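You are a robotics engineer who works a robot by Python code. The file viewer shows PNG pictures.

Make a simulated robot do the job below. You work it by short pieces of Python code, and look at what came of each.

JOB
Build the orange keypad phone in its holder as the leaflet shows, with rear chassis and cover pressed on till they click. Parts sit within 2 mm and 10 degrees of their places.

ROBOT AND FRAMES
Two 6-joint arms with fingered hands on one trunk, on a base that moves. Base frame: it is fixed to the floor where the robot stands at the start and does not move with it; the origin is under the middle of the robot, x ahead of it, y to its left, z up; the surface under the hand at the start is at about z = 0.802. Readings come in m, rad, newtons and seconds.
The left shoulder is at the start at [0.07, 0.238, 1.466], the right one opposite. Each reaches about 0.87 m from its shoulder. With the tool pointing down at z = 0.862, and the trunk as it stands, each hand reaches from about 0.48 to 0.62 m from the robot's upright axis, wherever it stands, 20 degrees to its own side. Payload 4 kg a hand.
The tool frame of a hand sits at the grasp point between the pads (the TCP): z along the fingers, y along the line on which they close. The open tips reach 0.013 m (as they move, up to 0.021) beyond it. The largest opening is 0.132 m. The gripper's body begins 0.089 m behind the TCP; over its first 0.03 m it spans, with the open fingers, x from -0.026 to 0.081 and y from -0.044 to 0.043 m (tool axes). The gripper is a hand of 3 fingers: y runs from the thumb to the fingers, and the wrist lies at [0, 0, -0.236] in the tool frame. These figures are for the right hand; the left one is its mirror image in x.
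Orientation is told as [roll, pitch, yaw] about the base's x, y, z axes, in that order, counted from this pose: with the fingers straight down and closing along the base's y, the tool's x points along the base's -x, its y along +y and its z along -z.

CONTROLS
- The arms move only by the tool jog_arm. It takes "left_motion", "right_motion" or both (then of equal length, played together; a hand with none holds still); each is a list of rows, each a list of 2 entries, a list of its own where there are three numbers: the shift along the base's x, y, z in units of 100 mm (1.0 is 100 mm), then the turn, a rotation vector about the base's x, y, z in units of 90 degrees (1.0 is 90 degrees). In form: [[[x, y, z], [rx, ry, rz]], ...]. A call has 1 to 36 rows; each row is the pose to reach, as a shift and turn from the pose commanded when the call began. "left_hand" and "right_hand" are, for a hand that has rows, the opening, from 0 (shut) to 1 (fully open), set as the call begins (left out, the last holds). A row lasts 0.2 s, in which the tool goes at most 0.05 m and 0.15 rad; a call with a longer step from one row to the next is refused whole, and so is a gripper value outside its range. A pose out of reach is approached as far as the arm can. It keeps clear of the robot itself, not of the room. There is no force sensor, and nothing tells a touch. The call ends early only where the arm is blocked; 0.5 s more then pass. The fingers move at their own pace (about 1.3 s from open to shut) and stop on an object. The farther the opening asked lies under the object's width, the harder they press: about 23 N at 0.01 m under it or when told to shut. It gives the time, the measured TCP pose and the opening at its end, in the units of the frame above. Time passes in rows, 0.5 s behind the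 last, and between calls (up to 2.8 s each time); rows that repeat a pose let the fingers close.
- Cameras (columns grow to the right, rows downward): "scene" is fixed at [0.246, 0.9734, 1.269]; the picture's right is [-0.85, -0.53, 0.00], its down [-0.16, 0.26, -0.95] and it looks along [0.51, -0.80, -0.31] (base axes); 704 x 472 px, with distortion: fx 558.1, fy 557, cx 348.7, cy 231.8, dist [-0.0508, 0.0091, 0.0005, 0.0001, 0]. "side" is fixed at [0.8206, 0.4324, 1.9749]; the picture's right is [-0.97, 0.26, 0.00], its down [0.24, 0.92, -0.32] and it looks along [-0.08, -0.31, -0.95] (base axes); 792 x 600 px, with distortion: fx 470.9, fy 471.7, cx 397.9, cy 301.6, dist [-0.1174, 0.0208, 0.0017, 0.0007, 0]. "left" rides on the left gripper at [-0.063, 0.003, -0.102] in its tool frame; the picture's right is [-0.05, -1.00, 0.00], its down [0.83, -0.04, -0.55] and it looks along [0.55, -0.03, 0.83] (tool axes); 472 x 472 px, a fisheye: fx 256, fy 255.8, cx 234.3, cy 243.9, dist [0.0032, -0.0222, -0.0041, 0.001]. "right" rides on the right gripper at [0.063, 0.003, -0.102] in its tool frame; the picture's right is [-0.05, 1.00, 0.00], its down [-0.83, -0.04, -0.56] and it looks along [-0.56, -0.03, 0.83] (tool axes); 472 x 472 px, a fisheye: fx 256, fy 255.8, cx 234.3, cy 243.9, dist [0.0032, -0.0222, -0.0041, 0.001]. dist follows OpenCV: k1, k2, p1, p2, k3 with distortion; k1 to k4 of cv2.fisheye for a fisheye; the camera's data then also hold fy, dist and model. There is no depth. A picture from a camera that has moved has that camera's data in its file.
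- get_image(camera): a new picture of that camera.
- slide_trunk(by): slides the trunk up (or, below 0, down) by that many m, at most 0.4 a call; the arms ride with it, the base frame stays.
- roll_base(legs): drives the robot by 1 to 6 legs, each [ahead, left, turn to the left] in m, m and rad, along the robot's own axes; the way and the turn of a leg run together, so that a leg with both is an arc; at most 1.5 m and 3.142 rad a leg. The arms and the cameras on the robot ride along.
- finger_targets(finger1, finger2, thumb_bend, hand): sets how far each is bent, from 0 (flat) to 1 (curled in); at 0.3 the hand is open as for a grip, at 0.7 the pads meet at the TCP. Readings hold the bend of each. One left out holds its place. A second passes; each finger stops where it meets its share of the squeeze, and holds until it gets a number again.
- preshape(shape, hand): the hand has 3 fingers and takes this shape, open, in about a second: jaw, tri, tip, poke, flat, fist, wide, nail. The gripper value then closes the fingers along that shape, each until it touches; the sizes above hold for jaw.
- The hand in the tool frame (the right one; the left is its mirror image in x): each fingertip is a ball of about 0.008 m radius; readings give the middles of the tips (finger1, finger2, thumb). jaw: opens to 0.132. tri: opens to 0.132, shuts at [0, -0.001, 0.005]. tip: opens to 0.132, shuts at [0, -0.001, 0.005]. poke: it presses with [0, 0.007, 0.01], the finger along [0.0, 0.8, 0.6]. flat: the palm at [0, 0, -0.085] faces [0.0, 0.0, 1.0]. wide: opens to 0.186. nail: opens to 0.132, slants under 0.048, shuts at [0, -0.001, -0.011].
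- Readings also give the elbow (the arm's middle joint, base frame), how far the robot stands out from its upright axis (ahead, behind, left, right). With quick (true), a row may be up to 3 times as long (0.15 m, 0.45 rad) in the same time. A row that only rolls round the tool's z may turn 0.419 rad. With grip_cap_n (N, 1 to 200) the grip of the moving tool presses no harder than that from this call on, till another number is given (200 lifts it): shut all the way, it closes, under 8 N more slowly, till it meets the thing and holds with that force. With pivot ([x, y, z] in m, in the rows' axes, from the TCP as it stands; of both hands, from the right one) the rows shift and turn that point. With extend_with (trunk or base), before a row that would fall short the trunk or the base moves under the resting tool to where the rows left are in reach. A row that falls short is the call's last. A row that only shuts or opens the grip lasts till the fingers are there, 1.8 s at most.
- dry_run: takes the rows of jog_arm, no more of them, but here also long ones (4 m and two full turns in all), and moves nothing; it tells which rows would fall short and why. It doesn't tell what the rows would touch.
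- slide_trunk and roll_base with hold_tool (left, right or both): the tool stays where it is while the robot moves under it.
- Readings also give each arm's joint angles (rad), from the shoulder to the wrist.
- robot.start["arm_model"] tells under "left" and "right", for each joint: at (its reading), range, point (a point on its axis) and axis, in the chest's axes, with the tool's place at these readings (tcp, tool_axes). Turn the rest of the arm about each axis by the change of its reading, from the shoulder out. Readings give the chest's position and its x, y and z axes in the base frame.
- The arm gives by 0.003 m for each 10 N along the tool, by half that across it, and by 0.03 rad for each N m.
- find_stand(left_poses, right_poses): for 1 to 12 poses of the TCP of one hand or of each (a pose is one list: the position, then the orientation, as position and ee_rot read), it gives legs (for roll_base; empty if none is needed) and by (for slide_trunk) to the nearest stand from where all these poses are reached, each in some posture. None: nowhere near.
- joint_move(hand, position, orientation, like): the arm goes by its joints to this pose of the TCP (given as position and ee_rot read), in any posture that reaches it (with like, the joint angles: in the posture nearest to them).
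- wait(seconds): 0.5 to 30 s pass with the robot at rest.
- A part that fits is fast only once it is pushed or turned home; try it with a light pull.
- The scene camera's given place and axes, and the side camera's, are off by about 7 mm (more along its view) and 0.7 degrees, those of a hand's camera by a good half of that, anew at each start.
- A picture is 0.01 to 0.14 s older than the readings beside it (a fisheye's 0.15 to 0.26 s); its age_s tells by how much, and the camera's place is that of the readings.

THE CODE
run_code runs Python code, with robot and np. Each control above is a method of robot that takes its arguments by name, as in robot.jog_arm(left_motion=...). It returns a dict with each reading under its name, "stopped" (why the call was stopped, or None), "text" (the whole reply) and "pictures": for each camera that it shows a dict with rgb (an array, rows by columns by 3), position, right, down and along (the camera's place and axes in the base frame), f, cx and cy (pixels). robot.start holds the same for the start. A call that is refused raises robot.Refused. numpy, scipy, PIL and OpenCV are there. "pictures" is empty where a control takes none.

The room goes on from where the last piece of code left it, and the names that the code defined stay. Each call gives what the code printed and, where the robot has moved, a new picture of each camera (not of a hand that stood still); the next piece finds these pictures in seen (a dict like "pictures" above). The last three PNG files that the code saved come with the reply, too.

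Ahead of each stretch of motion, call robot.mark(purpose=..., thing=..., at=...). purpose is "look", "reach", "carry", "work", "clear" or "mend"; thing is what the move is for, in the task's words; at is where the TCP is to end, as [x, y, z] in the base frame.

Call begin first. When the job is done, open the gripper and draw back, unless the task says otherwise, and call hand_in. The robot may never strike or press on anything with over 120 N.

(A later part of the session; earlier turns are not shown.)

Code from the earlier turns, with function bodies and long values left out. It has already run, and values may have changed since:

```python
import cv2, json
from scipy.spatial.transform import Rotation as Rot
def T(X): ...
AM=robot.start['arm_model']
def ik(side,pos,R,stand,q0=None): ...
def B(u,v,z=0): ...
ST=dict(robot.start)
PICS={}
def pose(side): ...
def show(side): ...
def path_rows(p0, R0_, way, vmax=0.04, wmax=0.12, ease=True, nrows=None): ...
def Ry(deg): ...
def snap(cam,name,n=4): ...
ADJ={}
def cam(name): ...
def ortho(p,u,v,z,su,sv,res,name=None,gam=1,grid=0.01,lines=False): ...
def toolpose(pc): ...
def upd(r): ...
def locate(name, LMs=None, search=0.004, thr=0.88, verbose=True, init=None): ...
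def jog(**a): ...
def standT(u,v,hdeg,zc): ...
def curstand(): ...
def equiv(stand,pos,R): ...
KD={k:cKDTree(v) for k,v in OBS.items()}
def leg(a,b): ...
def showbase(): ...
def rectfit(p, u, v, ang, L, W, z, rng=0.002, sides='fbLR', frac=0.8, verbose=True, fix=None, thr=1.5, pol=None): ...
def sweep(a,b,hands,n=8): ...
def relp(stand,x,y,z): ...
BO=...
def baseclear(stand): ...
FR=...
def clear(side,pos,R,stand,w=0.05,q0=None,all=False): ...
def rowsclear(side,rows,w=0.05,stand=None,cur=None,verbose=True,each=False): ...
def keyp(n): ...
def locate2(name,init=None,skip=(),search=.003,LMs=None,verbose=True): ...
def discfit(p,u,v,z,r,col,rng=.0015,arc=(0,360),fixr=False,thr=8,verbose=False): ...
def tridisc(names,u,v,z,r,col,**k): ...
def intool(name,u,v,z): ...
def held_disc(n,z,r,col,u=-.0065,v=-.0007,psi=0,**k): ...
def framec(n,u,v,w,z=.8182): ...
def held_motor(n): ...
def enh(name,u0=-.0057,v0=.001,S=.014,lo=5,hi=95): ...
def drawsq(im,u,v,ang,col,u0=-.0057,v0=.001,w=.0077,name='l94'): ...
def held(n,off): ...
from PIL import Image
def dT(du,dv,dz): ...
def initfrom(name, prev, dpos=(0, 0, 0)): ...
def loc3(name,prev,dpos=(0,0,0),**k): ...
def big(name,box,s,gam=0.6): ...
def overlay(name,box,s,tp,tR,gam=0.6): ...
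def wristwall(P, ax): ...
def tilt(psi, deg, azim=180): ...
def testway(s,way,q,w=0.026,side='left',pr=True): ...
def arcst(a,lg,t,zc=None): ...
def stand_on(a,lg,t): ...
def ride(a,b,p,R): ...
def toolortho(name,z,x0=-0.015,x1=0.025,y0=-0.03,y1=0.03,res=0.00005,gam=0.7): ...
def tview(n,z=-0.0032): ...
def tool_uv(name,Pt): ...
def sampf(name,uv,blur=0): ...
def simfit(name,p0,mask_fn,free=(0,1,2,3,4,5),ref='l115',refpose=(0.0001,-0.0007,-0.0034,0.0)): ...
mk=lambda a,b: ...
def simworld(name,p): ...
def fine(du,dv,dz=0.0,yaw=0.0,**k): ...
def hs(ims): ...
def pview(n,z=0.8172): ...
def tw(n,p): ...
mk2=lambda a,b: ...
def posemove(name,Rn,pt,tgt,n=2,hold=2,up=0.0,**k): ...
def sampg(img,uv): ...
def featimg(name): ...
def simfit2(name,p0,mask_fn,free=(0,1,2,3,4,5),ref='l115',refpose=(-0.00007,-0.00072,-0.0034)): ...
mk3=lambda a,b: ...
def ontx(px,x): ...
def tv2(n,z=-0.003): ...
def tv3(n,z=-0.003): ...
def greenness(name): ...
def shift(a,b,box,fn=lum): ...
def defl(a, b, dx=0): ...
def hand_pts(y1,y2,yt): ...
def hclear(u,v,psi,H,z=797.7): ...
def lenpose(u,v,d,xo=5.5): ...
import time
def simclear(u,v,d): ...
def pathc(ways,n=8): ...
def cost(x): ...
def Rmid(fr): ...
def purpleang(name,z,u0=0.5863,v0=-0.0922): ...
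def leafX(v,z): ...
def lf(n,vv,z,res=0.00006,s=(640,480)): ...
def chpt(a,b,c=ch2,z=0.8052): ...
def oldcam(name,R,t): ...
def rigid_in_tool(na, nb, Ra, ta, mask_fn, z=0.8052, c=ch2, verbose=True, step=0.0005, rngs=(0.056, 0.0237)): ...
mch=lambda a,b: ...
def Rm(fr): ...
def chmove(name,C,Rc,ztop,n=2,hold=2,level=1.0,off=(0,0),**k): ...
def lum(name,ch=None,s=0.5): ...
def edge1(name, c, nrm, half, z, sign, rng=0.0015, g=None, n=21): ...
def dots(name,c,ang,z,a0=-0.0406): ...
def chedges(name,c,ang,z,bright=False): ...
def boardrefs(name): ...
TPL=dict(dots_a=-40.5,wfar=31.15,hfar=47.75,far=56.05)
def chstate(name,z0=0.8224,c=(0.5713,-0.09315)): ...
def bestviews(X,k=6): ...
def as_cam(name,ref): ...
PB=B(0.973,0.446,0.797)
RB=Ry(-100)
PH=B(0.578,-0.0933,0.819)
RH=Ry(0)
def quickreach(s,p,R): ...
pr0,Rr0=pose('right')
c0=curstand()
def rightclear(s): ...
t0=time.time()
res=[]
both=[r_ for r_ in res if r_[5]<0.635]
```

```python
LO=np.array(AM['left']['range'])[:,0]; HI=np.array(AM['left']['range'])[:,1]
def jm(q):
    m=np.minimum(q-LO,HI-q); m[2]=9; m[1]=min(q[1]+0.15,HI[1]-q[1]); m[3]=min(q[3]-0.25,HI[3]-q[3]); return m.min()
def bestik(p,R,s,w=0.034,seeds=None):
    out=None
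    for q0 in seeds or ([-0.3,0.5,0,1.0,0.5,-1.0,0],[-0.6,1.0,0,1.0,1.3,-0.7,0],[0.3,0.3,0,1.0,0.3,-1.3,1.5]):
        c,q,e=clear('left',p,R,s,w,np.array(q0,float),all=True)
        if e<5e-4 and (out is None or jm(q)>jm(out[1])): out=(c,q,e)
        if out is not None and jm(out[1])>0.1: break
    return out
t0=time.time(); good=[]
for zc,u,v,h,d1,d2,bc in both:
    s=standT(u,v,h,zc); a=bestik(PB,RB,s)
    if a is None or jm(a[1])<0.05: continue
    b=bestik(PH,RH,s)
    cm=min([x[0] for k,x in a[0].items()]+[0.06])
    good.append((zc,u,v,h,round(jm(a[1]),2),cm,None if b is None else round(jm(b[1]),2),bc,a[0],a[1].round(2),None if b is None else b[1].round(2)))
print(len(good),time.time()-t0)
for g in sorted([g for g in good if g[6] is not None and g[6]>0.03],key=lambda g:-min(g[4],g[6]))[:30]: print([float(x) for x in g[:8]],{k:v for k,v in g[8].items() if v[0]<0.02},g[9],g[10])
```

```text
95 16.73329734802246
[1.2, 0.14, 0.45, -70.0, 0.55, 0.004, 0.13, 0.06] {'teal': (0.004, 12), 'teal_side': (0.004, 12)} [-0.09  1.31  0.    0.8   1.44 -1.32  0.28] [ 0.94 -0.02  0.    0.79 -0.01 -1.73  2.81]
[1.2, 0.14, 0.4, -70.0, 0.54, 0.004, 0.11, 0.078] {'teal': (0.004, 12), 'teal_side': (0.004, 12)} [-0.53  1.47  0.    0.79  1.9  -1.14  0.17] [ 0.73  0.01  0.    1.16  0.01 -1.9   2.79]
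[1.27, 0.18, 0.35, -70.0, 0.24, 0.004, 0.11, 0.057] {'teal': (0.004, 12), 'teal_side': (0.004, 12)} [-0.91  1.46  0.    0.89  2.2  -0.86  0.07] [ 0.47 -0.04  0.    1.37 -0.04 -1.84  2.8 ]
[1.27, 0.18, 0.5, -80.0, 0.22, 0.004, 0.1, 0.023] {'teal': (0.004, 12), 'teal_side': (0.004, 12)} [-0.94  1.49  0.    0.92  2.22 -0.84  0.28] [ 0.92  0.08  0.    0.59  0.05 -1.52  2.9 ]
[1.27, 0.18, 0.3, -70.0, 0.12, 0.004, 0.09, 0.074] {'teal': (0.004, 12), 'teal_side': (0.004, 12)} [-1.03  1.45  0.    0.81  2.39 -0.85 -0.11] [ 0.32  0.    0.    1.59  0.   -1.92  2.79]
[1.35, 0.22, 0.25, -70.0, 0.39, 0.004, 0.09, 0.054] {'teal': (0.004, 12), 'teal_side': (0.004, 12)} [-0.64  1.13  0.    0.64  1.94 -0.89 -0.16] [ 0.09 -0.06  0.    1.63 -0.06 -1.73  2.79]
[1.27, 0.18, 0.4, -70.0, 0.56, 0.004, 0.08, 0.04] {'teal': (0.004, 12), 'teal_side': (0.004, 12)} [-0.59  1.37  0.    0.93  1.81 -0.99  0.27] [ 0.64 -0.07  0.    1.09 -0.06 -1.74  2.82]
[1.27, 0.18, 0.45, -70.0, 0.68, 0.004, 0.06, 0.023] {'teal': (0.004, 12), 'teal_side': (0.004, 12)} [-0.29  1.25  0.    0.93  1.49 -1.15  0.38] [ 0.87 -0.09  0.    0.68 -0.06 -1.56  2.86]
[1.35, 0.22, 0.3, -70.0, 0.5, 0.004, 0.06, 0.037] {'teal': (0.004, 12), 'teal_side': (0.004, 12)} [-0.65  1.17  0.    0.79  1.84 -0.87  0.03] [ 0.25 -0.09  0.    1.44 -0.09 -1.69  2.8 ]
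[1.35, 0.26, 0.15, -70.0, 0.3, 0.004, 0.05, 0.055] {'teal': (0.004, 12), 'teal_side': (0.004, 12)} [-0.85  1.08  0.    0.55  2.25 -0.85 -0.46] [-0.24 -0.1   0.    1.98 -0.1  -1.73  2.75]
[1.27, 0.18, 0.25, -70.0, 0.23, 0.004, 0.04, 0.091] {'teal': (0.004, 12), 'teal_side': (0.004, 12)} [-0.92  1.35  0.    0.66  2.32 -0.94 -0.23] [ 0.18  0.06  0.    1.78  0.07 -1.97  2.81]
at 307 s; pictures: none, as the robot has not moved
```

```python
for n in ['l105','l111']: rectfit(cam(n),0.9745,0.451,-100,0.053,0.034,0.8046,rng=0.003,frac=.7,sides='fbLR' if n=='l105' else 'fbR')
def lean(R,deg):   # wrist leans toward the camera side (tool -x)
    return R@Rot.from_rotvec([0,np.radians(deg),0]).as_matrix()
RB=lean(Ry(-100),3.0); print('wrist offset',(T(-RB[:,2]*0.236)*1e3).round(1)); PB=B(0.9742,0.449,0.799)
t0=time.time(); good=[]
for zc in (1.30,1.33,1.36,1.39):
  for u in (0.19,0.21,0.23,0.25,0.27):
    for v in (0.15,0.2,0.25,0.3):
      for h in (-80,-75,-70,-65):
        s=standT(u,v,h,zc); bc=baseclear(s)
        if bc[1]<0.035 or quickreach(s,PB,RB)>0.625: continue
        a=bestik(PB,RB,s,seeds=([-0.64,1.13,0,0.64,1.94,-0.89,-0.16],)); b=bestik(PH,RH,s,seeds=([0.09,-0.06,0,1.63,-0.06,-1.73,2.79],))
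        if a is None or b is None: continue
        good.append((zc,u,v,h,round(jm(a[1]),2),round(jm(b[1]),2),bc[1],{k:v for k,v in a[0].items() if v[0]<0.03},a[1].round(2),b[1].round(2)))
print(len(good),time.time()-t0)
for g in sorted(good,key=lambda g:-min(g[4]*0.7,g[5]))[:14]: print([float(x) for x in g[:7]],*g[7:])
```

```text
rect u 974.89 v 451.21 ang -101.80 L 53.44 W 35.13 {'f': 18, 'b': 25, 'L': 18, 'R': 23}
rect u 975.25 v 453.61 ang -101.73 L 54.09 W 34.00 {'f': 25, 'b': 25, 'R': 23}
wrist offset [ -2.1 -12.2 235.7]
26 1.4652698040008545
[1.3, 0.19, 0.3, -70.0, 0.37, 0.13, 0.065] {'teal': (0.013, 12), 'teal_side': (0.013, 9), 'wall': (0.026, 7)} [-0.78  1.32  0.    0.8   1.98 -0.89  0.05] [ 0.29 -0.02  0.    1.54 -0.02 -1.83  2.79]
[1.33, 0.21, 0.25, -70.0, 0.4, 0.12, 0.063] {'teal': (0.013, 12), 'teal_side': (0.013, 9), 'wall': (0.026, 7)} [-0.75  1.21  0.    0.71  1.97 -0.87 -0.08] [ 0.11 -0.03  0.    1.68 -0.03 -1.79  2.79]
[1.33, 0.21, 0.3, -75.0, 0.22, 0.12, 0.038] {'teal': (0.013, 12), 'teal_side': (0.013, 9), 'wall': (0.026, 7)} [-0.93  1.25  0.    0.8   2.14 -0.78 -0.02] [ 0.19  0.04  0.    1.57  0.04 -1.77  2.88]
[1.3, 0.21, 0.2, -70.0, 0.15, 0.1, 0.08] {'teal': (0.013, 12), 'teal_side': (0.013, 9), 'wall': (0.026, 7)} [-1.    1.28  0.    0.69  2.32 -0.84 -0.27] [-0.02  0.03  0.    1.92  0.03 -1.91  2.8 ]
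[1.33, 0.23, 0.2, -70.0, 0.22, 0.1, 0.061] {'teal': (0.013, 12), 'teal_side': (0.013, 9), 'wall': (0.026, 7)} [-0.94  1.21  0.    0.72  2.2  -0.8  -0.23] [-0.05 -0.05  0.    1.86 -0.05 -1.81  2.78]
[1.3, 0.19, 0.3, -75.0, 0.14, 0.12, 0.058] {'teal': (0.013, 12), 'teal_side': (0.013, 9), 'wall': (0.026, 7)} [-1.01  1.33  0.    0.76  2.3  -0.82 -0.09] [ 0.22  0.1   0.    1.62  0.1  -1.85  2.89]
[1.33, 0.21, 0.3, -70.0, 0.42, 0.08, 0.046] {'teal': (0.013, 12), 'teal_side': (0.013, 9), 'wall': (0.026, 7)} [-0.73  1.25  0.    0.84  1.87 -0.86  0.1 ] [ 0.26 -0.07  0.    1.48 -0.07 -1.75  2.8 ]
[1.33, 0.23, 0.25, -70.0, 0.14, 0.06, 0.044] {'teal': (0.013, 12), 'teal_side': (0.013, 9), 'wall': (0.026, 7)} [-1.01  1.29  0.    0.88  2.18 -0.72 -0.05] [ 0.09 -0.09  0.    1.7  -0.1  -1.79  2.78]
[1.36, 0.23, 0.25, -70.0, 0.45, 0.06, 0.044] {'teal': (0.013, 12), 'teal_side': (0.013, 9), 'wall': (0.026, 7)} [-0.7   1.14  0.    0.73  1.87 -0.83 -0.05] [ 0.08 -0.09  0.    1.61 -0.09 -1.7   2.79]
[1.3, 0.19, 0.25, -65.0, 0.46, 0.05, 0.07] {'teal': (0.013, 12), 'teal_side': (0.013, 9), 'wall': (0.026, 7)} [-0.53  1.25  0.    0.71  1.75 -1.01 -0.02] [ 0.21 -0.1   0.    1.65 -0.1  -1.86  2.7 ]
[1.3, 0.21, 0.2, -65.0, 0.32, 0.04, 0.071] {'teal': (0.013, 12), 'teal_side': (0.013, 9), 'wall': (0.026, 7)} [-0.84  1.31  0.    0.75  2.08 -0.88 -0.15] [ 0.04 -0.11  0.    1.85 -0.12 -1.89  2.67]
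[1.36, 0.25, 0.2, -70.0, 0.29, 0.04, 0.043] {'teal': (0.013, 12), 'teal_side': (0.013, 9), 'wall': (0.026, 7)} [-0.86  1.13  0.    0.73  2.07 -0.77 -0.19] [-0.09 -0.11  0.    1.8  -0.11 -1.71  2.77]
[1.3, 0.23, 0.15, -65.0, 0.13, 0.03, 0.074] {'teal': (0.013, 12), 'teal_side': (0.013, 9), 'wall': (0.026, 7)} [-1.02  1.3   0.    0.73  2.32 -0.82 -0.32] [-0.12 -0.12  0.    2.02 -0.13 -1.9   2.65]
[1.3, 0.19, 0.3, -65.0, 0.57, 0.01, 0.068] {'teal': (0.013, 12), 'teal_side': (0.013, 9), 'wall': (0.026, 7)} [-0.46  1.25  0.    0.82  1.61 -1.04  0.14] [ 0.35 -0.14  0.    1.44 -0.13 -1.8   2.72]
at 307 s; pictures: none, as the robot has not moved
```

```python
t0=time.time(); goodc=[]
PCv=B(0.762,0.776,0.799)
for psi in (-84.5,95.5):
  RCv=Ry(psi); RHc=Ry(0 if psi<0 else 180)
  for zc in (1.27,1.33,1.39):
    for u in (0.12,0.15,0.18,0.21):
      for v in (0.25,0.3,0.35,0.4,0.45,0.5,0.55):
        for h in (-70,-60,-50,-40,-30,-20,-10):
          s=standT(u,v,h,zc); bc=baseclear(s)
          if bc[1]<0.03 or quickreach(s,PCv,RCv)>0.625: continue
          a=bestik(PCv,RCv,s,w=0.045,seeds=([-0.64,1.13,0,0.9,1.7,-0.89,0.3 if psi<0 else -2.5],))
          if a is None or jm(a[1])<0.03: continue
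          b=bestik(PH,RHc,s,seeds=([0.3,-0.06,0,1.3,-0.06,-1.73,2.79 if psi<0 else -0.3],)) if quickreach(s,PH,RHc)<0.635 else None
          goodc.append((psi,zc,u,v,h,round(jm(a[1]),2),-9 if b is None else round(jm(b[1]),2),bc[1],{k:v for k,v in a[0].items() if v[0]<0.03},a[1].round(2),None if b is None else b[1].round(2)))
print(len(goodc),time.time()-t0)
for g in sorted(goodc,key=lambda g:-min(g[5],g[6]))[:8]: print([float(x) for x in g[:8]],*g[8:])
print()
for g in sorted([g for g in goodc if g[5]>0.15],key=lambda g:np.hypot(g[2]-.21,g[3]-.25)+abs(g[4]+72)*0.004)[:16]: print([float(x) for x in g[:8]],*g[8:])
```

```text
133 7.782492637634277
[-84.5, 1.33, 0.12, 0.35, -60.0, 0.05, 0.04, 0.108] {'teal': (0.011, 3), 'vise': (0.008, 8)} [-1.1   1.15  0.    0.7   2.51 -0.77 -0.41] [ 0.73 -0.11  0.    0.75 -0.08 -1.48  2.7 ]
[-84.5, 1.39, 0.18, 0.35, -60.0, 0.14, -0.04, 0.056] {'teal': (0.011, 3), 'vise': (0.008, 8)} [-1.02  0.99  0.    0.75  2.33 -0.66 -0.39] [ 0.69 -0.19  0.    0.6  -0.16 -1.3   2.78]
[-84.5, 1.33, 0.15, 0.3, -50.0, 0.16, -0.15, 0.082] {'teal': (0.011, 3), 'vise': (0.008, 8)} [-0.99  1.22  0.    0.75  2.32 -0.78 -0.36] [ 0.62 -0.3   0.    0.88 -0.25 -1.52  2.64]
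[-84.5, 1.39, 0.21, 0.3, -50.0, 0.24, -0.22, 0.033] {'teal': (0.011, 3), 'vise': (0.008, 8)} [-0.91  1.05  0.    0.79  2.14 -0.69 -0.35] [ 0.55 -0.37  0.    0.75 -0.32 -1.35  2.72]
[-84.5, 1.27, 0.12, 0.3, -40.0, 0.25, -9.0, 0.094] {'teal': (0.011, 3), 'vise': (0.008, 8)} [-0.9   1.47  0.    0.89  2.19 -0.87 -0.17] None
[-84.5, 1.27, 0.12, 0.3, -30.0, 0.62, -9.0, 0.073] {'teal': (0.011, 3), 'vise': (0.008, 8)} [-0.01  1.13  0.    0.87  1.23 -1.29 -0.03] None
[-84.5, 1.27, 0.12, 0.3, -20.0, 0.49, -9.0, 0.051] {'teal': (0.011, 3), 'vise': (0.008, 8)} [ 0.48  0.84  0.    0.74  0.73 -1.45 -0.14] None
[-84.5, 1.27, 0.12, 0.35, -30.0, 0.71, -9.0, 0.036] {'teal': (0.011, 3), 'vise': (0.008, 8)} [-0.07  1.13  0.    1.06  1.21 -1.3   0.15] None

[-84.5, 1.39, 0.21, 0.3, -50.0, 0.24, -0.22, 0.033] {'teal': (0.011, 3), 'vise': (0.008, 8)} [-0.91  1.05  0.    0.79  2.14 -0.69 -0.35] [ 0.55 -0.37  0.    0.75 -0.32 -1.35  2.72]
[-84.5, 1.33, 0.18, 0.25, -40.0, 0.46, -9.0, 0.058] {'teal': (0.011, 3), 'vise': (0.008, 8)} [-0.69  1.21  0.    0.73  1.96 -0.89 -0.31] None
[-84.5, 1.33, 0.15, 0.3, -50.0, 0.16, -0.15, 0.082] {'teal': (0.011, 3), 'vise': (0.008, 8)} [-0.99  1.22  0.    0.75  2.32 -0.78 -0.36] [ 0.62 -0.3   0.    0.88 -0.25 -1.52  2.64]
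[-84.5, 1.33, 0.18, 0.3, -40.0, 0.2, -9.0, 0.035] {'teal': (0.011, 3), 'vise': (0.008, 8)} [-0.95  1.35  0.    1.01  2.09 -0.71 -0.12] None
[-84.5, 1.39, 0.18, 0.3, -40.0, 0.45, -9.0, 0.035] {'teal': (0.011, 3), 'vise': (0.008, 8)} [-0.43  1.04  0.    0.7   1.59 -0.9  -0.2 ] None
[-84.5, 1.39, 0.18, 0.35, -50.0, 0.27, -9.0, 0.036] {'teal': (0.011, 3), 'vise': (0.008, 8)} [-0.88  1.1   0.    0.9   1.98 -0.67 -0.12] None
[-84.5, 1.27, 0.18, 0.25, -30.0, 0.49, -9.0, 0.042] {'teal': (0.011, 3), 'vise': (0.008, 8)} [-0.66  1.42  0.    1.01  1.85 -0.95 -0.09] None
[-84.5, 1.33, 0.18, 0.25, -30.0, 0.51, -9.0, 0.042] {'teal': (0.011, 3), 'vise': (0.008, 8)} [-0.2   1.1   0.    0.76  1.38 -1.1  -0.19] None
[-84.5, 1.39, 0.15, 0.35, -50.0, 0.47, -9.0, 0.065] {'teal': (0.011, 3), 'vise': (0.008, 8)} [-0.66  1.06  0.    0.72  1.85 -0.81 -0.18] None
[-84.5, 1.33, 0.15, 0.3, -40.0, 0.55, -9.0, 0.064] {'teal': (0.011, 3), 'vise': (0.008, 8)} [-0.61  1.22  0.    0.84  1.78 -0.91 -0.12] None
[-84.5, 1.39, 0.15, 0.4, -60.0, 0.16, -9.0, 0.057] {'teal': (0.011, 3), 'vise': (0.008, 8)} [-1.    1.06  0.    0.86  2.2  -0.63 -0.17] None
[-84.5, 1.33, 0.12, 0.35, -50.0, 0.22, -9.0, 0.091] {'teal': (0.011, 3), 'vise': (0.008, 8)} [-0.93  1.27  0.    0.85  2.18 -0.77 -0.17] None
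[-84.5, 1.33, 0.18, 0.3, -30.0, 0.76, -9.0, 0.042] {'teal': (0.011, 3), 'vise': (0.008, 8)} [-0.33  1.14  0.    1.01  1.38 -1.07  0.04] None
[-84.5, 1.39, 0.18, 0.3, -30.0, 0.46, -9.0, 0.042] {'teal': (0.011, 3), 'vise': (0.008, 8)} [-0.04  0.93  0.    0.71  1.15 -1.07 -0.15] None
[-84.5, 1.27, 0.15, 0.25, -30.0, 0.57, -9.0, 0.072] {'teal': (0.011, 3), 'vise': (0.008, 8)} [-0.2   1.22  0.    0.82  1.44 -1.19 -0.14] None
[-84.5, 1.27, 0.12, 0.3, -40.0, 0.25, -9.0, 0.094] {'teal': (0.011, 3), 'vise': (0.008, 8)} [-0.9   1.47  0.    0.89  2.19 -0.87 -0.17] None
at 307 s; pictures: none, as the robot has not moved
```

```python
SB=standT(0.20,0.27,-70.5,1.32); c0=curstand(); SBh=SB[:3]+(c0[3],)
pv=B(0.61,0.14,0.862); Rv=Ry(-135)
pe,Re=equiv(SB,pv,Rv); print('equiv',T(pe))
cur=pose('left')
way=[(cur[0]+[0,0,0.022],Ry(180)),(B(0.565,-0.06,0.89),Ry(195)),(pe,Re)]
rows1=path_rows(cur[0],cur[1],way,vmax=0.04,wmax=0.13); rows1+=[rows1[-1]]
o=rowsclear('left',rows1,0.045)
print(robot.dry_run(left_motion=rows1)['text'][:200])
print(leg(c0,SBh)); sweep(c0,SBh,{'left':(pe,Re,0.045),'right':pose('right')+(0.013,)})
RB=lean(Ry(-101.5),3.0)
wayB=[(pv,Rv),(B(0.67,0.25,0.865),Ry(-124)),(B(0.78,0.36,0.865),Ry(-112)),(B(0.90,0.43,0.86),lean(Ry(-104),3)),(B(0.965,0.446,0.842),RB),(B(0.9742,0.449,0.799),RB)]
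_=testway(SB,wayB,np.array([0,0.5,0,1.8,0.5,-1.6,0]),w=0.04)
print()
wayH=[(B(0.90,0.425,0.845),Ry(-95)),(B(0.78,0.36,0.845),Ry(-75)),(B(0.67,0.25,0.84),Ry(-50)),(B(0.60,0.08,0.835),Ry(-25)),(B(0.577,-0.093,0.83),Ry(0))]
_=testway(SB,wayH,_[-1][1],w=0.034)
```

```text
equiv [0.5259 0.0804 0.9982]
left 14 rows; min clear (d,sphere,row) {} ikerr 0.0 q6 min -1.78 q2 0.02 0.94 elbow min 1.48 q7 -0.87 1.02
every row is in reach
left fingertips at the last pose, as now bent (base frame): [[0.541, -0.12, 1.01], [0.555, -0.101, 1.011], [0.496, -0.076, 1.011]]
[-0.18320910108512223, 0.24192175279331177, -0.5305790220309363]
0.0 step 0.111 [('l', [0.526, 0.08, 0.998], 0.229, 'orange_back', 4), ('r', [0.276, -0.578, 1.031], 0.252, 'rwall', 12)]
0.14 step 0.152 [('l', [0.536, 0.092, 0.998], 0.22, 'orange_back', 4), ('r', [0.237, -0.546, 1.031], 0.284, 'rwall', 12)]
0.29 stool 0.168 [('l', [0.547, 0.102, 0.998], 0.21, 'orange_back', 4), ('r', [0.2, -0.511, 1.031], 0.318, 'rwall', 12)]
0.43 stool 0.149 [('l', [0.558, 0.111, 0.998], 0.201, 'orange_back', 4), ('r', [0.166, -0.474, 1.031], 0.356, 'rwall', 12)]
0.57 stool 0.129 [('l', [0.57, 0.12, 0.998], 0.191, 'orange_back', 4), ('r', [0.135, -0.434, 1.031], 0.396, 'rwall', 12)]
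0.71 stool 0.11 [('l', [0.583, 0.128, 0.998], 0.181, 'orange_back', 4), ('r', [0.107, -0.392, 1.031], 0.438, 'rwall', 12)]
0.86 stool 0.091 [('l', [0.596, 0.134, 0.998], 0.17, 'orange_back', 4), ('r', [0.082, -0.348, 1.031], 0.482, 'rwall', 12)]
1.0 stool 0.065 [('l', [0.61, 0.14, 0.998], 0.16, 'orange_back', 4), ('r', [0.061, -0.302, 1.031], 0.528, 'rwall', 12)]
[0.61  0.14  0.862] {} [-0.6   0.94  0.    2.31  0.73 -1.49  1.02] 0.0 elbow [0.66 0.45 1.15]
[0.67  0.25  0.865] {'orange': (0.041, 4)} [-1.03  1.57  0.    2.27  0.77 -1.04  1.64] 0.0531 elbow [0.75 0.38 1.29]
[0.78  0.36  0.865] {'orange': (0.044, 15), 'tray': (0.043, 1)} [-1.13  1.57  0.    1.4   2.   -0.83  0.39] 0.1072 elbow [0.75 0.38 1.29]
[0.9  0.43 0.86] {'teal': (0.037, 9), 'teal_side': (0.037, 9), 'tray': (0.043, 0)} [-1.15  1.46  0.    0.88  2.45 -0.94 -0.16] 0.0574 elbow [0.74 0.41 1.28]
[0.965 0.446 0.842] {'teal': (0.02, 12), 'teal_side': (0.016, 9), 'wall': (0.032, 7)} [-1.15  1.45  0.    0.83  2.46 -0.82 -0.17] 0.013 elbow [0.74 0.41 1.28]
[0.974 0.449 0.799] {'teal': (0.013, 12), 'teal_side': (0.013, 9), 'wall': (0.023, 7)} [-0.75  1.24  0.    0.73  1.97 -0.88 -0.07] 0.0 elbow [0.72 0.43 1.22]

[0.9   0.425 0.845] {'teal': (0.034, 9), 'teal_side': (0.034, 9), 'tray': (0.032, 0)} [-1.15  1.43  0.    0.9   2.5  -0.89 -0.06] 0.0483 elbow [0.74 0.42 1.27]
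[0.78  0.36  0.845] {'orange': (0.05, 15), 'tray': (0.025, 0)} [-1.15  1.55  0.    1.46  1.87 -0.72  1.16] 0.0938 elbow [0.75 0.39 1.29]
[0.67 0.25 0.84] {} [-1.1   1.57  0.    2.2   0.73 -0.9   2.93] 0.0395 elbow [0.75 0.38 1.29]
[0.6   0.08  0.835] {} [-0.33  0.44  0.    2.14  0.43 -1.77  2.6 ] 0.0 elbow [0.56 0.39 1.04]
[ 0.577 -0.093  0.83 ] {} [ 0.18 -0.01  0.    1.66 -0.01 -1.84  2.8 ] 0.0 elbow [0.47 0.2  1.01]
at 307 s; pictures: scene, side
```

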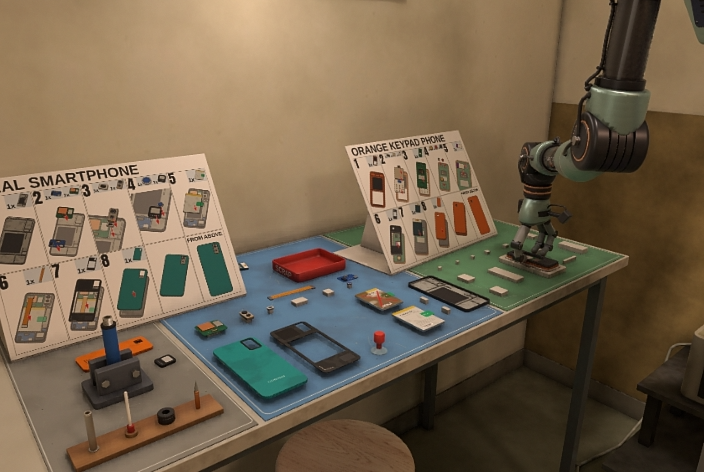

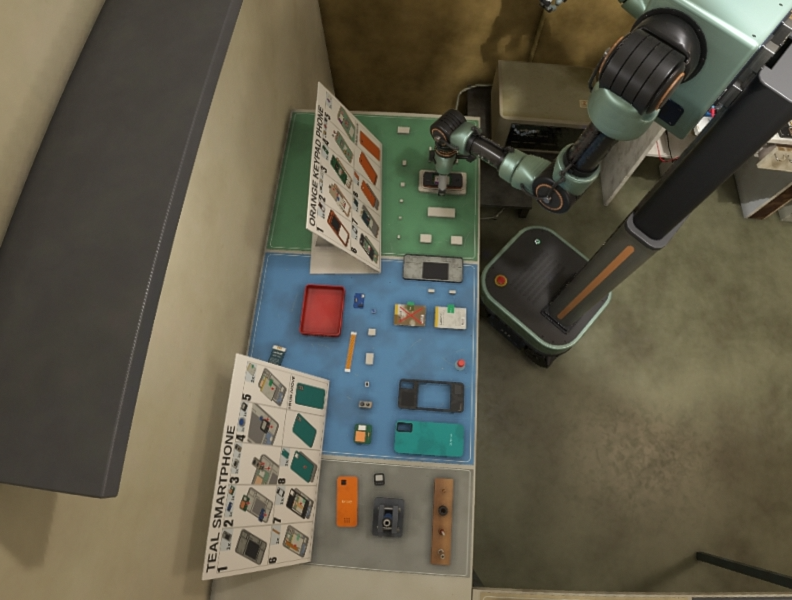

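```python
VIA=[(B(0.9742,0.449,0.799),RB),(B(0.965,0.446,0.838),RB),(B(0.90,0.42,0.845),Ry(-95)),(B(0.80,0.34,0.845),Ry(-75)),(B(0.70,0.26,0.84),Ry(-55)),(B(0.62,0.10,0.835),Ry(-28)),(B(0.577,-0.093,0.83),Ry(0)),(PH,RH)]
def waymargin(s,via,q0=(-0.5,1.2,0,0.8,1.7,-1.0,0.1),stop=0.0):
    q=np.array(q0,float); ms=[]; Q=[]
    for p,R in via:
        q,e,P=ik('left',p,R,s,q); m=jm(q) if e<5e-4 else -e*10-0.01; ms.append(round(float(m),2)); Q.append(q)
        if m<stop: break
    return ms,np.array(Q)
t0=time.time(); good=[]
for zc in (1.22,1.25,1.28,1.31,1.34):
  for u in (0.13,0.15,0.17,0.19,0.21):
    for v in (0.32,0.36,0.40,0.44,0.48):
      for h in (-78,-74,-70,-66):
        s=standT(u,v,h,zc); bc=baseclear(s)
        if bc[1]<0.03 or quickreach(s,PB,RB)>0.628 or quickreach(s,PH,RH)>0.628: continue
        ms,Q=waymargin(s,VIA)
        if len(ms)==len(VIA) and min(ms)>0: good.append((zc,u,v,h,bc[1],ms,Q))
print(len(good),time.time()-t0)
for g in sorted(good,key=lambda g:-min(g[5]))[:14]: print(*g[:6],g[6][3].round(2),g[6][-1].round(2))
```

```text
0 5.351114511489868
at 307 s; pictures: none, as the robot has not moved
```

```python
VB=[(B(0.9742,0.449,0.799),RB),(B(0.965,0.446,0.84),RB),(B(0.90,0.425,0.848),Ry(-95)),(B(0.80,0.37,0.848),Ry(-80)),(B(0.70,0.33,0.84),Ry(-60)),(B(0.63,0.30,0.835),Ry(-40))]
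RCv=Ry(-84.5)
VC=[(B(0.762,0.776,0.799),RCv),(B(0.762,0.76,0.845),RCv),(B(0.74,0.66,0.84),Ry(-75)),(B(0.69,0.52,0.835),Ry(-55)),(B(0.63,0.36,0.835),Ry(-30))]
VH=[(B(0.615,0.14,0.835),Ry(-58)),(B(0.59,0.0,0.835),Ry(-25)),(B(0.577,-0.093,0.84),Ry(0)),(PH,RH)]
t0=time.time(); good=[]
for zc in (1.27,1.30,1.33):
  for u in (0.16,0.18,0.20):
    for v in (0.22,0.26,0.30):
      row=[zc,u,v]
      for via,hs,q0 in ((VB,(-55,-50,-45,-40,-35),(-0.3,1.1,0,0.7,1.5,-1.0,0.1)),(VC,(-45,-40,-35,-30,-25),(-0.3,1.1,0,0.8,1.5,-1.0,0.1)),(VH,(-72,-69,-66,-63),(-0.4,0.7,0,2.1,0.6,-1.6,1.8))):
        best=(-9,None,None)
        for h in hs:
            s=standT(u,v,h,zc); bc=baseclear(s)
            if bc[1]<0.035: continue
            ms,Q=waymargin(s,via,q0)
            if min(ms)>best[0]+0.05 or best[1] is None: best=(min(ms),h,bc[1])
        row.append(best)
      good.append(row); print(row)
print(time.time()-t0)
```

```text
[1.27, 0.16, 0.22, (-0.03, -50, 0.079), (-0.03, -30, 0.072), (-0.05, -63, 0.102)]
[1.27, 0.16, 0.26, (-0.03, -45, 0.081), (-0.03, -25, 0.066), (-0.04, -69, 0.108)]
[1.27, 0.16, 0.3, (-0.02, -50, 0.073), (-0.09, -35, 0.055), (0.02, -72, 0.091)]
[1.27, 0.18, 0.22, (0.1, -40, 0.069), (-0.06, -45, 0.061), (-0.07, -66, 0.093)]
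[1.27, 0.18, 0.26, (0.22, -45, 0.066), (-0.02, -25, 0.046), (-0.03, -69, 0.089)]
[1.27, 0.18, 0.3, (0.14, -45, 0.043), (-0.04, -30, 0.042), (-0.02, -72, 0.072)]
[1.27, 0.2, 0.22, (0.18, -40, 0.052), (-0.08, -35, 0.049), (-0.07, -66, 0.075)]
[1.27, 0.2, 0.26, (0.13, -40, 0.036), (-0.3, -45, 0.052), (-0.06, -72, 0.065)]
[1.27, 0.2, 0.3, (-0.14, -50, 0.041), (-9, None, None), (-0.05, -72, 0.053)]
[1.3, 0.16, 0.22, (-0.09, -55, 0.084), (0.15, -25, 0.07), (0.07, -66, 0.112)]
[1.3, 0.16, 0.26, (-0.04, -55, 0.085), (0.08, -25, 0.066), (0.09, -69, 0.108)]
[1.3, 0.16, 0.3, (-0.04, -50, 0.073), (0.05, -25, 0.037), (0.11, -72, 0.091)]
[1.3, 0.18, 0.22, (-0.02, -45, 0.061), (0.15, -25, 0.05), (0.06, -66, 0.093)]
[1.3, 0.18, 0.26, (0.13, -45, 0.066), (0.07, -25, 0.046), (0.07, -72, 0.084)]
[1.3, 0.18, 0.3, (0.29, -50, 0.057), (-0.03, -35, 0.035), (0.09, -72, 0.072)]
[1.3, 0.2, 0.22, (0.26, -40, 0.052), (-0.12, -30, 0.037), (0.04, -69, 0.084)]
[1.3, 0.2, 0.26, (0.24, -45, 0.052), (-0.16, -45, 0.052), (0.06, -72, 0.065)]
[1.3, 0.2, 0.3, (-0.02, -50, 0.041), (-9, None, None), (0.07, -72, 0.053)]
[1.33, 0.16, 0.22, (-0.18, -55, 0.084), (-0.04, -35, 0.079), (0.16, -69, 0.121)]
[1.33, 0.16, 0.26, (-0.13, -55, 0.085), (0.23, -30, 0.06), (0.16, -72, 0.103)]
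[1.33, 0.16, 0.3, (-0.09, -55, 0.089), (0.17, -30, 0.053), (0.18, -72, 0.091)]
[1.33, 0.18, 0.22, (-0.05, -55, 0.064), (0.23, -25, 0.05), (0.14, -69, 0.103)]
[1.33, 0.18, 0.26, (-0.03, -50, 0.068), (0.16, -25, 0.046), (0.16, -72, 0.084)]
[1.33, 0.18, 0.3, (-0.09, -55, 0.073), (0.16, -30, 0.042), (0.17, -72, 0.072)]
[1.33, 0.2, 0.22, (0.12, -45, 0.042), (-0.06, -35, 0.049), (0.14, -72, 0.077)]
[1.33, 0.2, 0.26, (0.25, -45, 0.052), (-0.29, -45, 0.052), (0.15, -72, 0.065)]
[1.33, 0.2, 0.3, (0.32, -50, 0.041), (-9, None, None), (0.15, -72, 0.053)]
12.737465143203735
at 307 s; pictures: none, as the robot has not moved
```

```python
SP=standT(0.20,0.255,-45,1.325); SH=standT(0.195,0.26,-71,1.325); c0=curstand(); SPh=SP[:3]+(c0[3],)
pv=B(0.65,0.27,0.868); Rv=Ry(-128)
pe,Re=equiv(SP,pv,Rv); print('equiv',T(pe))
cur=pose('left')
way=[(cur[0]+[0,0,0.022],Ry(180)),(B(0.57,-0.075,0.885),Ry(190)),(pe,Re)]
rows1=path_rows(cur[0],cur[1],way,vmax=0.035,wmax=0.12); rows1+=[rows1[-1]]
o=rowsclear('left',rows1,0.045)
print(robot.dry_run(left_motion=rows1)['text'][:200])
print(leg(c0,SPh)); sweep(c0,SPh,{'left':(pe,Re,0.045),'right':pose('right')+(0.013,)},n=6)
prR=ride(c0,SP,*pose('right')); print('right after slide',T(prR[0]))
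print('turn'); sweep(SP,SH,{'left':(B(0.63,0.30,0.835),Ry(-40),0.034),'right':prR+(0.013,)},n=6)
wayB=[(pv,Rv),(B(0.78,0.36,0.868),Ry(-114)),(B(0.90,0.43,0.858),lean(Ry(-104),3)),(B(0.968,0.446,0.835),RB),(B(0.9742,0.449,0.799),RB)]
_=testway(SP,wayB,np.array([0,0.5,0,1.8,0.5,-1.6,0]),w=0.04)
```

```text
equiv [0.5536 0.0384 0.9992]
left 12 rows; min clear (d,sphere,row) {} ikerr 0.0 q6 min -1.85 q2 0.02 0.62 elbow min 1.47 q7 -0.87 0.48
every row is in reach
left fingertips at the last pose, as now bent (base frame): [[0.544, -0.173, 1.011], [0.564, -0.159, 1.012], [0.516, -0.117, 1.013]]
[-0.11372665100726555, 0.26218928581383316, -0.08552006277238222]
0.0 step 0.111 [('l', [0.554, 0.038, 0.999], 0.213, 'orange', 4), ('r', [0.276, -0.578, 1.031], 0.252, 'rwall', 12)]
0.2 stool 0.159 [('l', [0.571, 0.085, 0.999], 0.195, 'orange', 4), ('r', [0.283, -0.526, 1.031], 0.303, 'rwall', 12)]
0.4 stool 0.117 [('l', [0.59, 0.132, 0.999], 0.174, 'orange_back', 4), ('r', [0.291, -0.475, 1.031], 0.355, 'rwall', 12)]
0.6 stool 0.081 [('l', [0.609, 0.178, 0.999], 0.158, 'orange', 4), ('r', [0.3, -0.423, 1.031], 0.407, 'rwall', 12)]
0.8 stool 0.059 [('l', [0.629, 0.224, 0.999], 0.138, 'orange', 4), ('r', [0.31, -0.372, 1.031], 0.458, 'rwall', 12)]
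1.0 stool 0.055 [('l', [0.65, 0.27, 0.999], 0.125, 'orange', 4), ('r', [0.321, -0.321, 1.031], 0.464, 'orange_back', 3)]
right after slide [ 0.3207 -0.3207  0.9001]
turn
0.0 stool 0.055 [('l', [0.63, 0.3, 0.835], 0.106, 'orange', 13), ('r', [0.321, -0.321, 0.9], 0.411, 'orange_back', 6)]
0.2 stool 0.049 [('l', [0.631, 0.262, 0.835], 0.095, 'orange', 3), ('r', [0.267, -0.328, 0.9], 0.462, 'orange_back', 6)]
0.4 stool 0.047 [('l', [0.629, 0.223, 0.835], 0.069, 'orange', 3), ('r', [0.213, -0.331, 0.9], 0.499, 'rwall', 12)]
0.6 stool 0.053 [('l', [0.623, 0.185, 0.835], 0.059, 'orange_back', 3), ('r', [0.158, -0.329, 0.9], 0.501, 'rwall', 12)]
0.8 stool 0.065 [('l', [0.614, 0.148, 0.835], 0.067, 'orange_back', 3), ('r', [0.104, -0.322, 0.9], 0.508, 'rwall', 12)]
1.0 stool 0.072 [('l', [0.601, 0.112, 0.835], 0.08, 'orange_back', 3), ('r', [0.051, -0.31, 0.9], 0.52, 'rwall', 12)]
[0.65  0.27  0.868] {} [-0.35  0.62  0.    2.21  0.59 -1.76  0.48] 0.0 elbow [0.51 0.55 1.07]
[0.78  0.36  0.868] {'tray': (0.046, 1)} [-0.49  1.29  0.    1.87  1.16 -1.19  0.68] 0.0 elbow [0.62 0.6  1.23]
[0.9   0.43  0.858] {'teal': (0.037, 9), 'teal_side': (0.037, 9), 'tray': (0.042, 0)} [-0.1   1.08  0.    1.35  1.05 -1.39  0.35] 0.0 elbow [0.63 0.56 1.17]
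[0.968 0.446 0.835] {'teal': (0.019, 12), 'teal_side': (0.016, 9), 'wall': (0.029, 7)} [ 0.35  0.88  0.    0.81  0.77 -1.41  0.03] 0.0 elbow [0.66 0.48 1.14]
[0.974 0.449 0.799] {'teal': (0.013, 12), 'teal_side': (0.013, 9), 'wall': (0.023, 7)} [ 0.51  0.8   0.    0.53  0.66 -1.28 -0.1 ] 0.0 elbow [0.67 0.44 1.14]
at 307 s; pictures: scene, side
```

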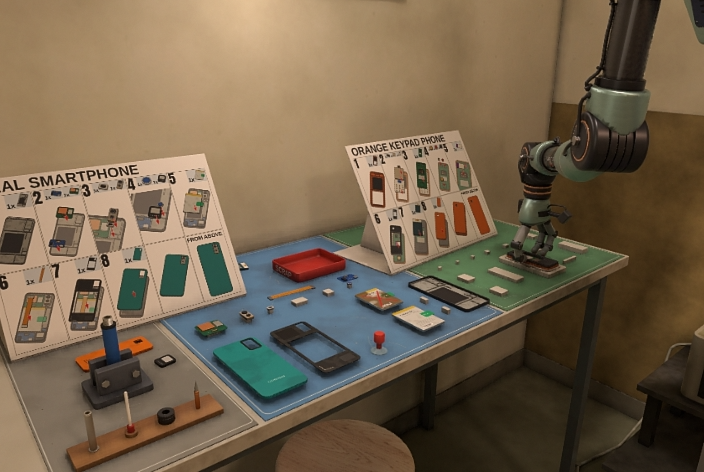

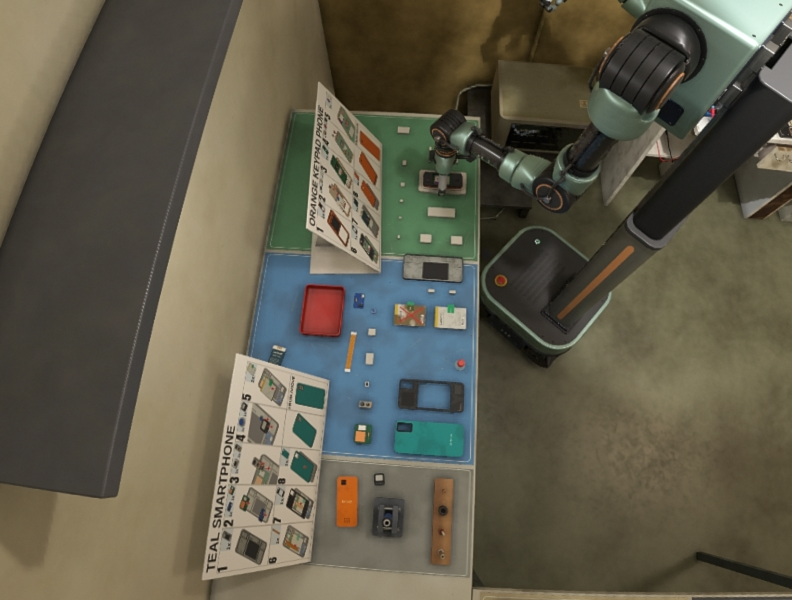

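```python
SP=standT(0.203,0.268,-47,1.32); SPh=SP[:3]+(c0[3],); print(baseclear(SP),waymargin(SP,VB,(-0.3,1.1,0,0.7,1.5,-1.0,0.1))[0])
pe,Re=equiv(SP,pv,Rv)
way=[(cur[0]+[0,0,0.022],Ry(180)),(B(0.57,-0.075,0.885),Ry(190)),(pe,Re)]
rows1=path_rows(cur[0],cur[1],way,vmax=0.035,wmax=0.12)
print([np.round(np.array(q[0])*100,1).tolist() for q in rows1[:3]])
o=rowsclear('left',rows1,0.045)
r=jog(left_motion=rows1); show('left'); print(r['stopped'])
robot.mark(purpose='reach',thing='battery',at=B(0.9742,0.449,0.799).tolist())
r=upd(robot.roll_base(legs=[leg(curstand(),SPh)])); showbase()
r=upd(robot.slide_trunk(by=1.32-curstand()[3])); showbase(); show('left'); show('right')
snap('left','l171',n=6); print(locate('l171',search=0.012))
```

```text
('stool', 0.051) [0.42, 0.59, 0.71, 0.66, 0.43, 0.28]
[[0.0, 0.0, 18.6], [0.2, 7.4, 51.0], [0.6, 20.4, 76.4]]
left 11 rows; min clear (d,sphere,row) {} ikerr 0.0 q6 min -1.86 q2 0.02 0.65 elbow min 1.47 q7 -0.87 0.55
left pos [ 0.5321 -0.1395  1.0068] T [0.5487 0.0394 1.0068] rpy [   0.1    0.3 -140.3] w 0.0442 q [-0.379, 0.665, 0.0, 2.258, 0.616, -1.751, 0.557] base [0.0959, -0.0485, -1.028] chest 1.4567 t 309.4
None
stand T [0.2068 0.2695] heading rel -47.03 chest 1.4552 stopped None t 312.1
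stand T [0.2068 0.2695] heading rel -47.03 chest 1.3239 stopped None t 314.3
left pos [0.7026 0.0466 0.8707] T [0.6501 0.2705 0.8707] rpy [   0.1    0.3 -147.3] w 0.0442 q [-0.379, 0.66, 0.0, 2.253, 0.609, -1.747, 0.552] base [0.2826, 0.1885, -1.149] chest 1.3239 t 314.3
right pos [ 0.1866 -0.3909  0.8946] T [ 0.3026 -0.3099  0.8946] rpy [ -0.1   0.  -77.3] w 0.0127 q [0.286, 0.272, 0.0, 1.689, 0.284, -1.969, -1.335] base [0.2826, 0.1885, -1.149] chest 1.3239 t 314.3
l171 n 75 med 0.35 adj [-0.0014 -0.0011  0.0023 -0.001   0.0002 -0.0012] tool T [0.6499 0.2685 0.8703] rpy [   0.12    0.28 -147.42]
(array([0.7017, 0.0447, 0.8703]), array([[ 0.8426,  0.5385,  0.0053],
       [ 0.5385, -0.8426,  0.0009],
       [ 0.0049,  0.0021, -1.    ]]))
at 314 s; pictures: scene, right, left, side
```

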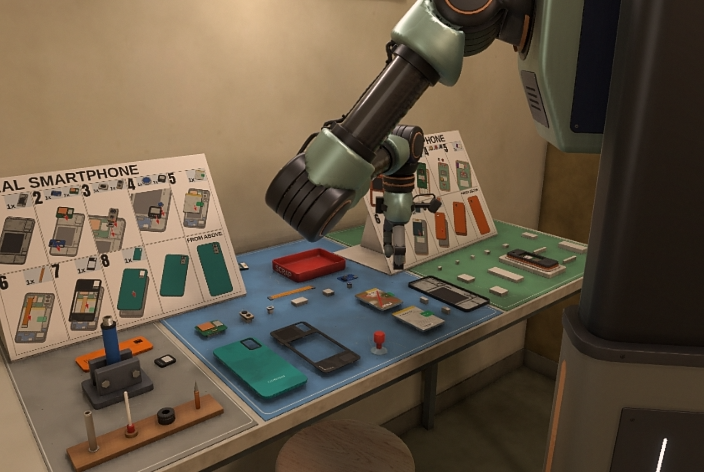

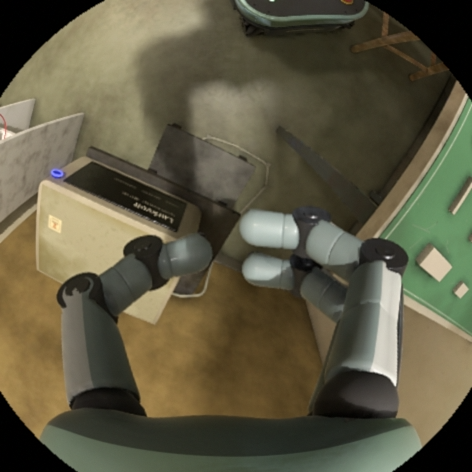

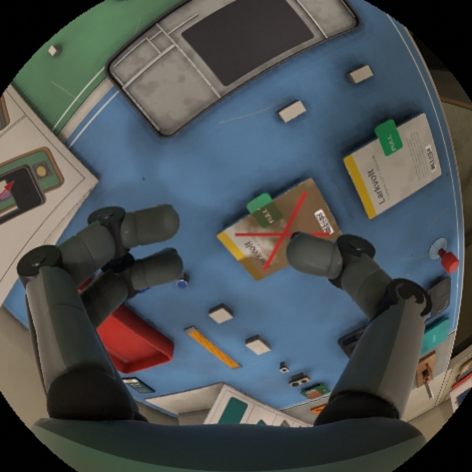

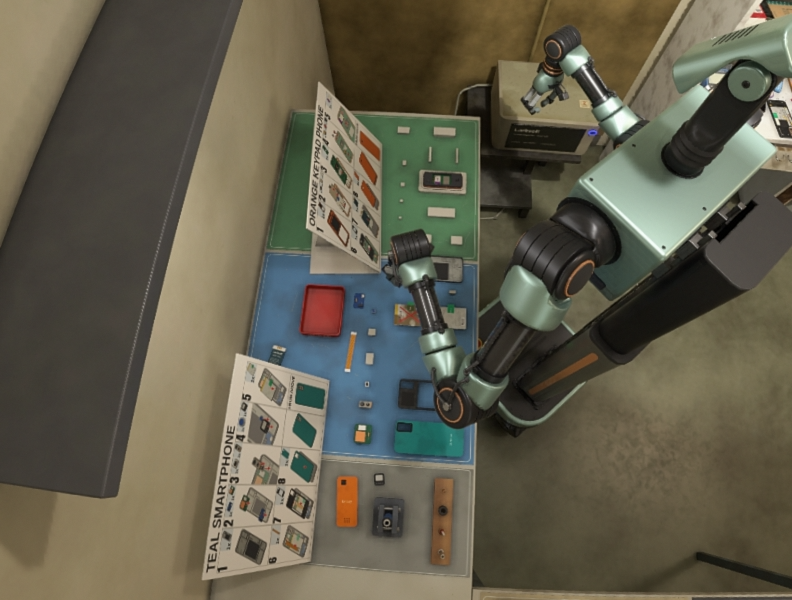

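```python
tp,tR=toolpose(cam('l171'))
way=[(B(0.78,0.355,0.868),Ry(-114)),(B(0.90,0.42,0.856),lean(Ry(-104),2.5)),(B(0.970,0.438,0.825),RB)]
rows=path_rows(tp,tR,way,vmax=0.036,wmax=0.12); rows+=[rows[-1]]*2
o=rowsclear('left',rows,0.04,cur=(tp,tR))
dr=robot.dry_run(left_motion=rows)['text']; print(dr[:200])
if 'every row is in reach' in dr:
    r=jog(left_motion=rows,left_hand=0.27); show('left'); print(r['stopped'])
    snap('left','l172',n=8); print(locate('l172',search=0.008))
    a=ortho(cam('l172'),0.975,0.455,0.8046,0.11,0.12,0.00013,gam=0.6,name='a.png')
    print({k:ST[k] for k in ST if 'left' in k and ('tip' in k or 'bend' in k)})
```

```text
left 14 rows; min clear (d,sphere,row) {'orange': (0.056, 3, 1), 'tray': (0.036, 0, 8), 'teal': (0.025, 12, 11), 'teal_side': (0.024, 9, 11), 'wall': (0.027, 7, 11)} ikerr 0.0 q6 min -1.7 q2 0.73 1.38 elbow min 0.87 q7 0.09 0.79
every row is in reach
left fingertips at the last pose, as now bent (base frame): [[1.08, 0.077, 0.836], [1.093, 0.097, 0.837], [1.032, 0.119, 0.838]]
left pos [1.0585 0.1036 0.8274] T [0.9686 0.4392 0.8274] rpy [   0.     3.1 -120.3] w 0.0356 q [0.243, 0.916, 0.0, 0.906, 0.841, -1.398, 0.11] base [0.2826, 0.1885, -1.149] chest 1.3216 t 318.1
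None
few landmarks 2
None
{'left_bend': [0.64, 0.64, 0.47], 'left_fingertips': [[-0.0121, 0.0255, -0.0115], [0.0118, 0.0262, -0.0097], [0.0, -0.0262, -0.0124]]}
at 318 s; pictures: scene, left, side, a.png
```

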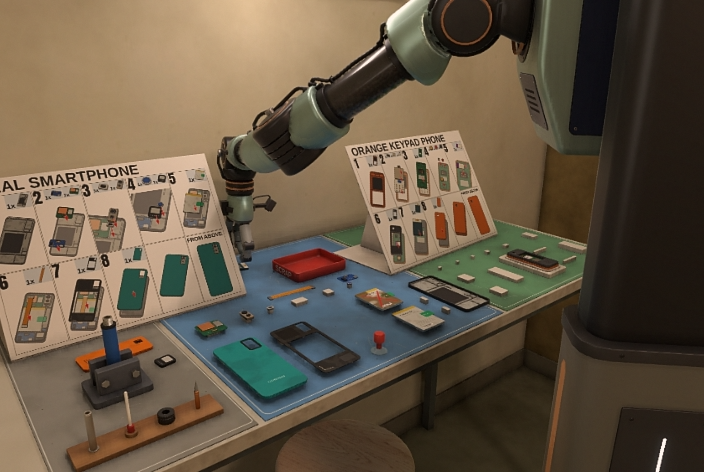

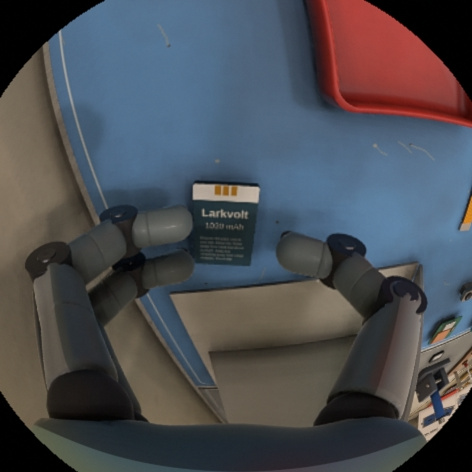

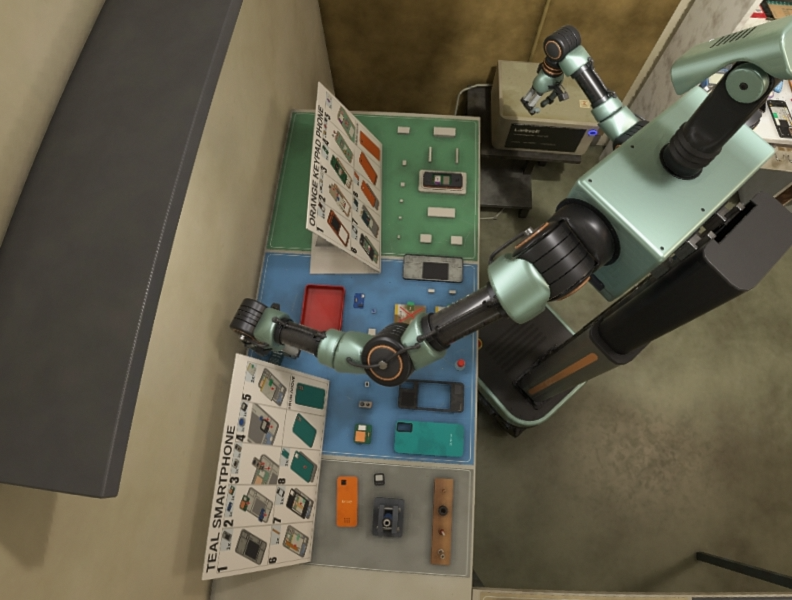

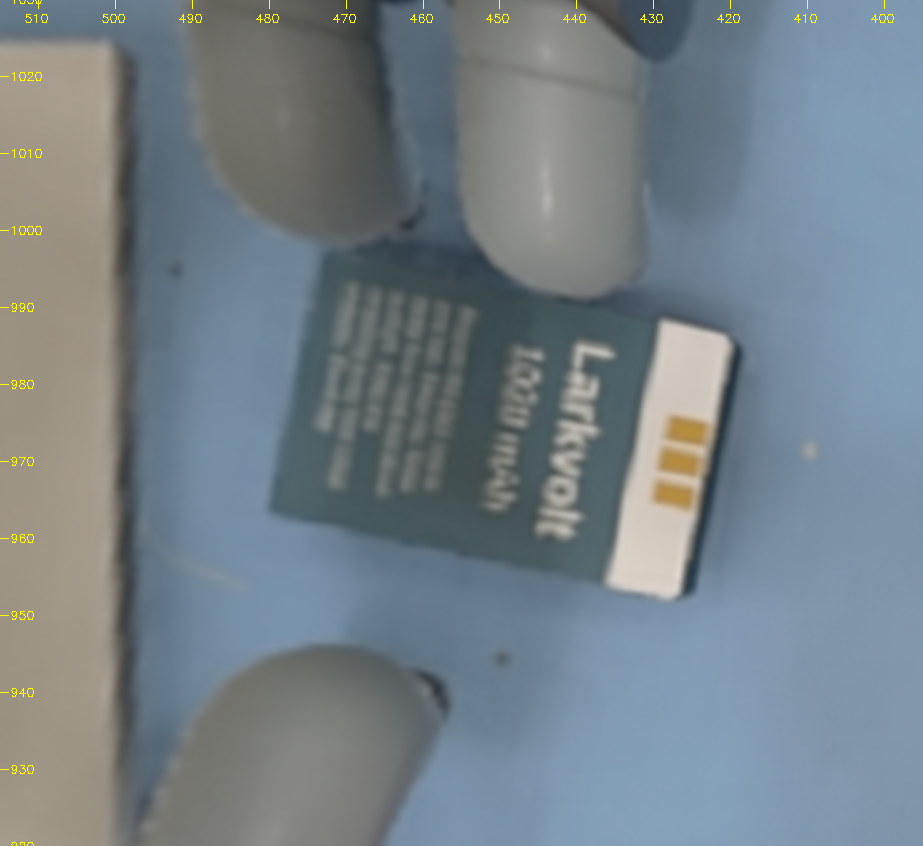

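```python
ADJ['l172']=ADJ['l171'].copy()
p=cam('l172'); print(T(toolpose(p)[0]))
bt=rectfit(p,0.9745,0.450,-101.8,0.053,0.034,0.8046,rng=0.002,frac=.7)
ims=[]
for n in ['l105','l111','l40','l172']:
    o=ortho(cam(n),0.955,0.41,0.8001,0.17,0.2,0.0004,gam=0.7,grid=0.02); cv2.putText(o,n,(40,60),0,.7,(255,0,0),2); ims.append(o)
Image.fromarray(np.vstack([np.hstack(ims[:2]),np.hstack(ims[2:])])).save('a.png')
Image.fromarray(big('s_now',(200,270,330,400),7) if 's_now' in PICS else cv2.resize(seen['side']['rgb'][270:400,200:330],None,fx=7,fy=7,interpolation=cv2.INTER_LANCZOS4)).save('b.png')
```

```text
[0.9689 0.4391 0.8263]
rect u 975.72 v 448.57 ang -102.01 L 53.75 W 34.32 {'f': 18, 'b': 17, 'L': 9, 'R': 21}
at 318 s; pictures: a.png, b.png
```

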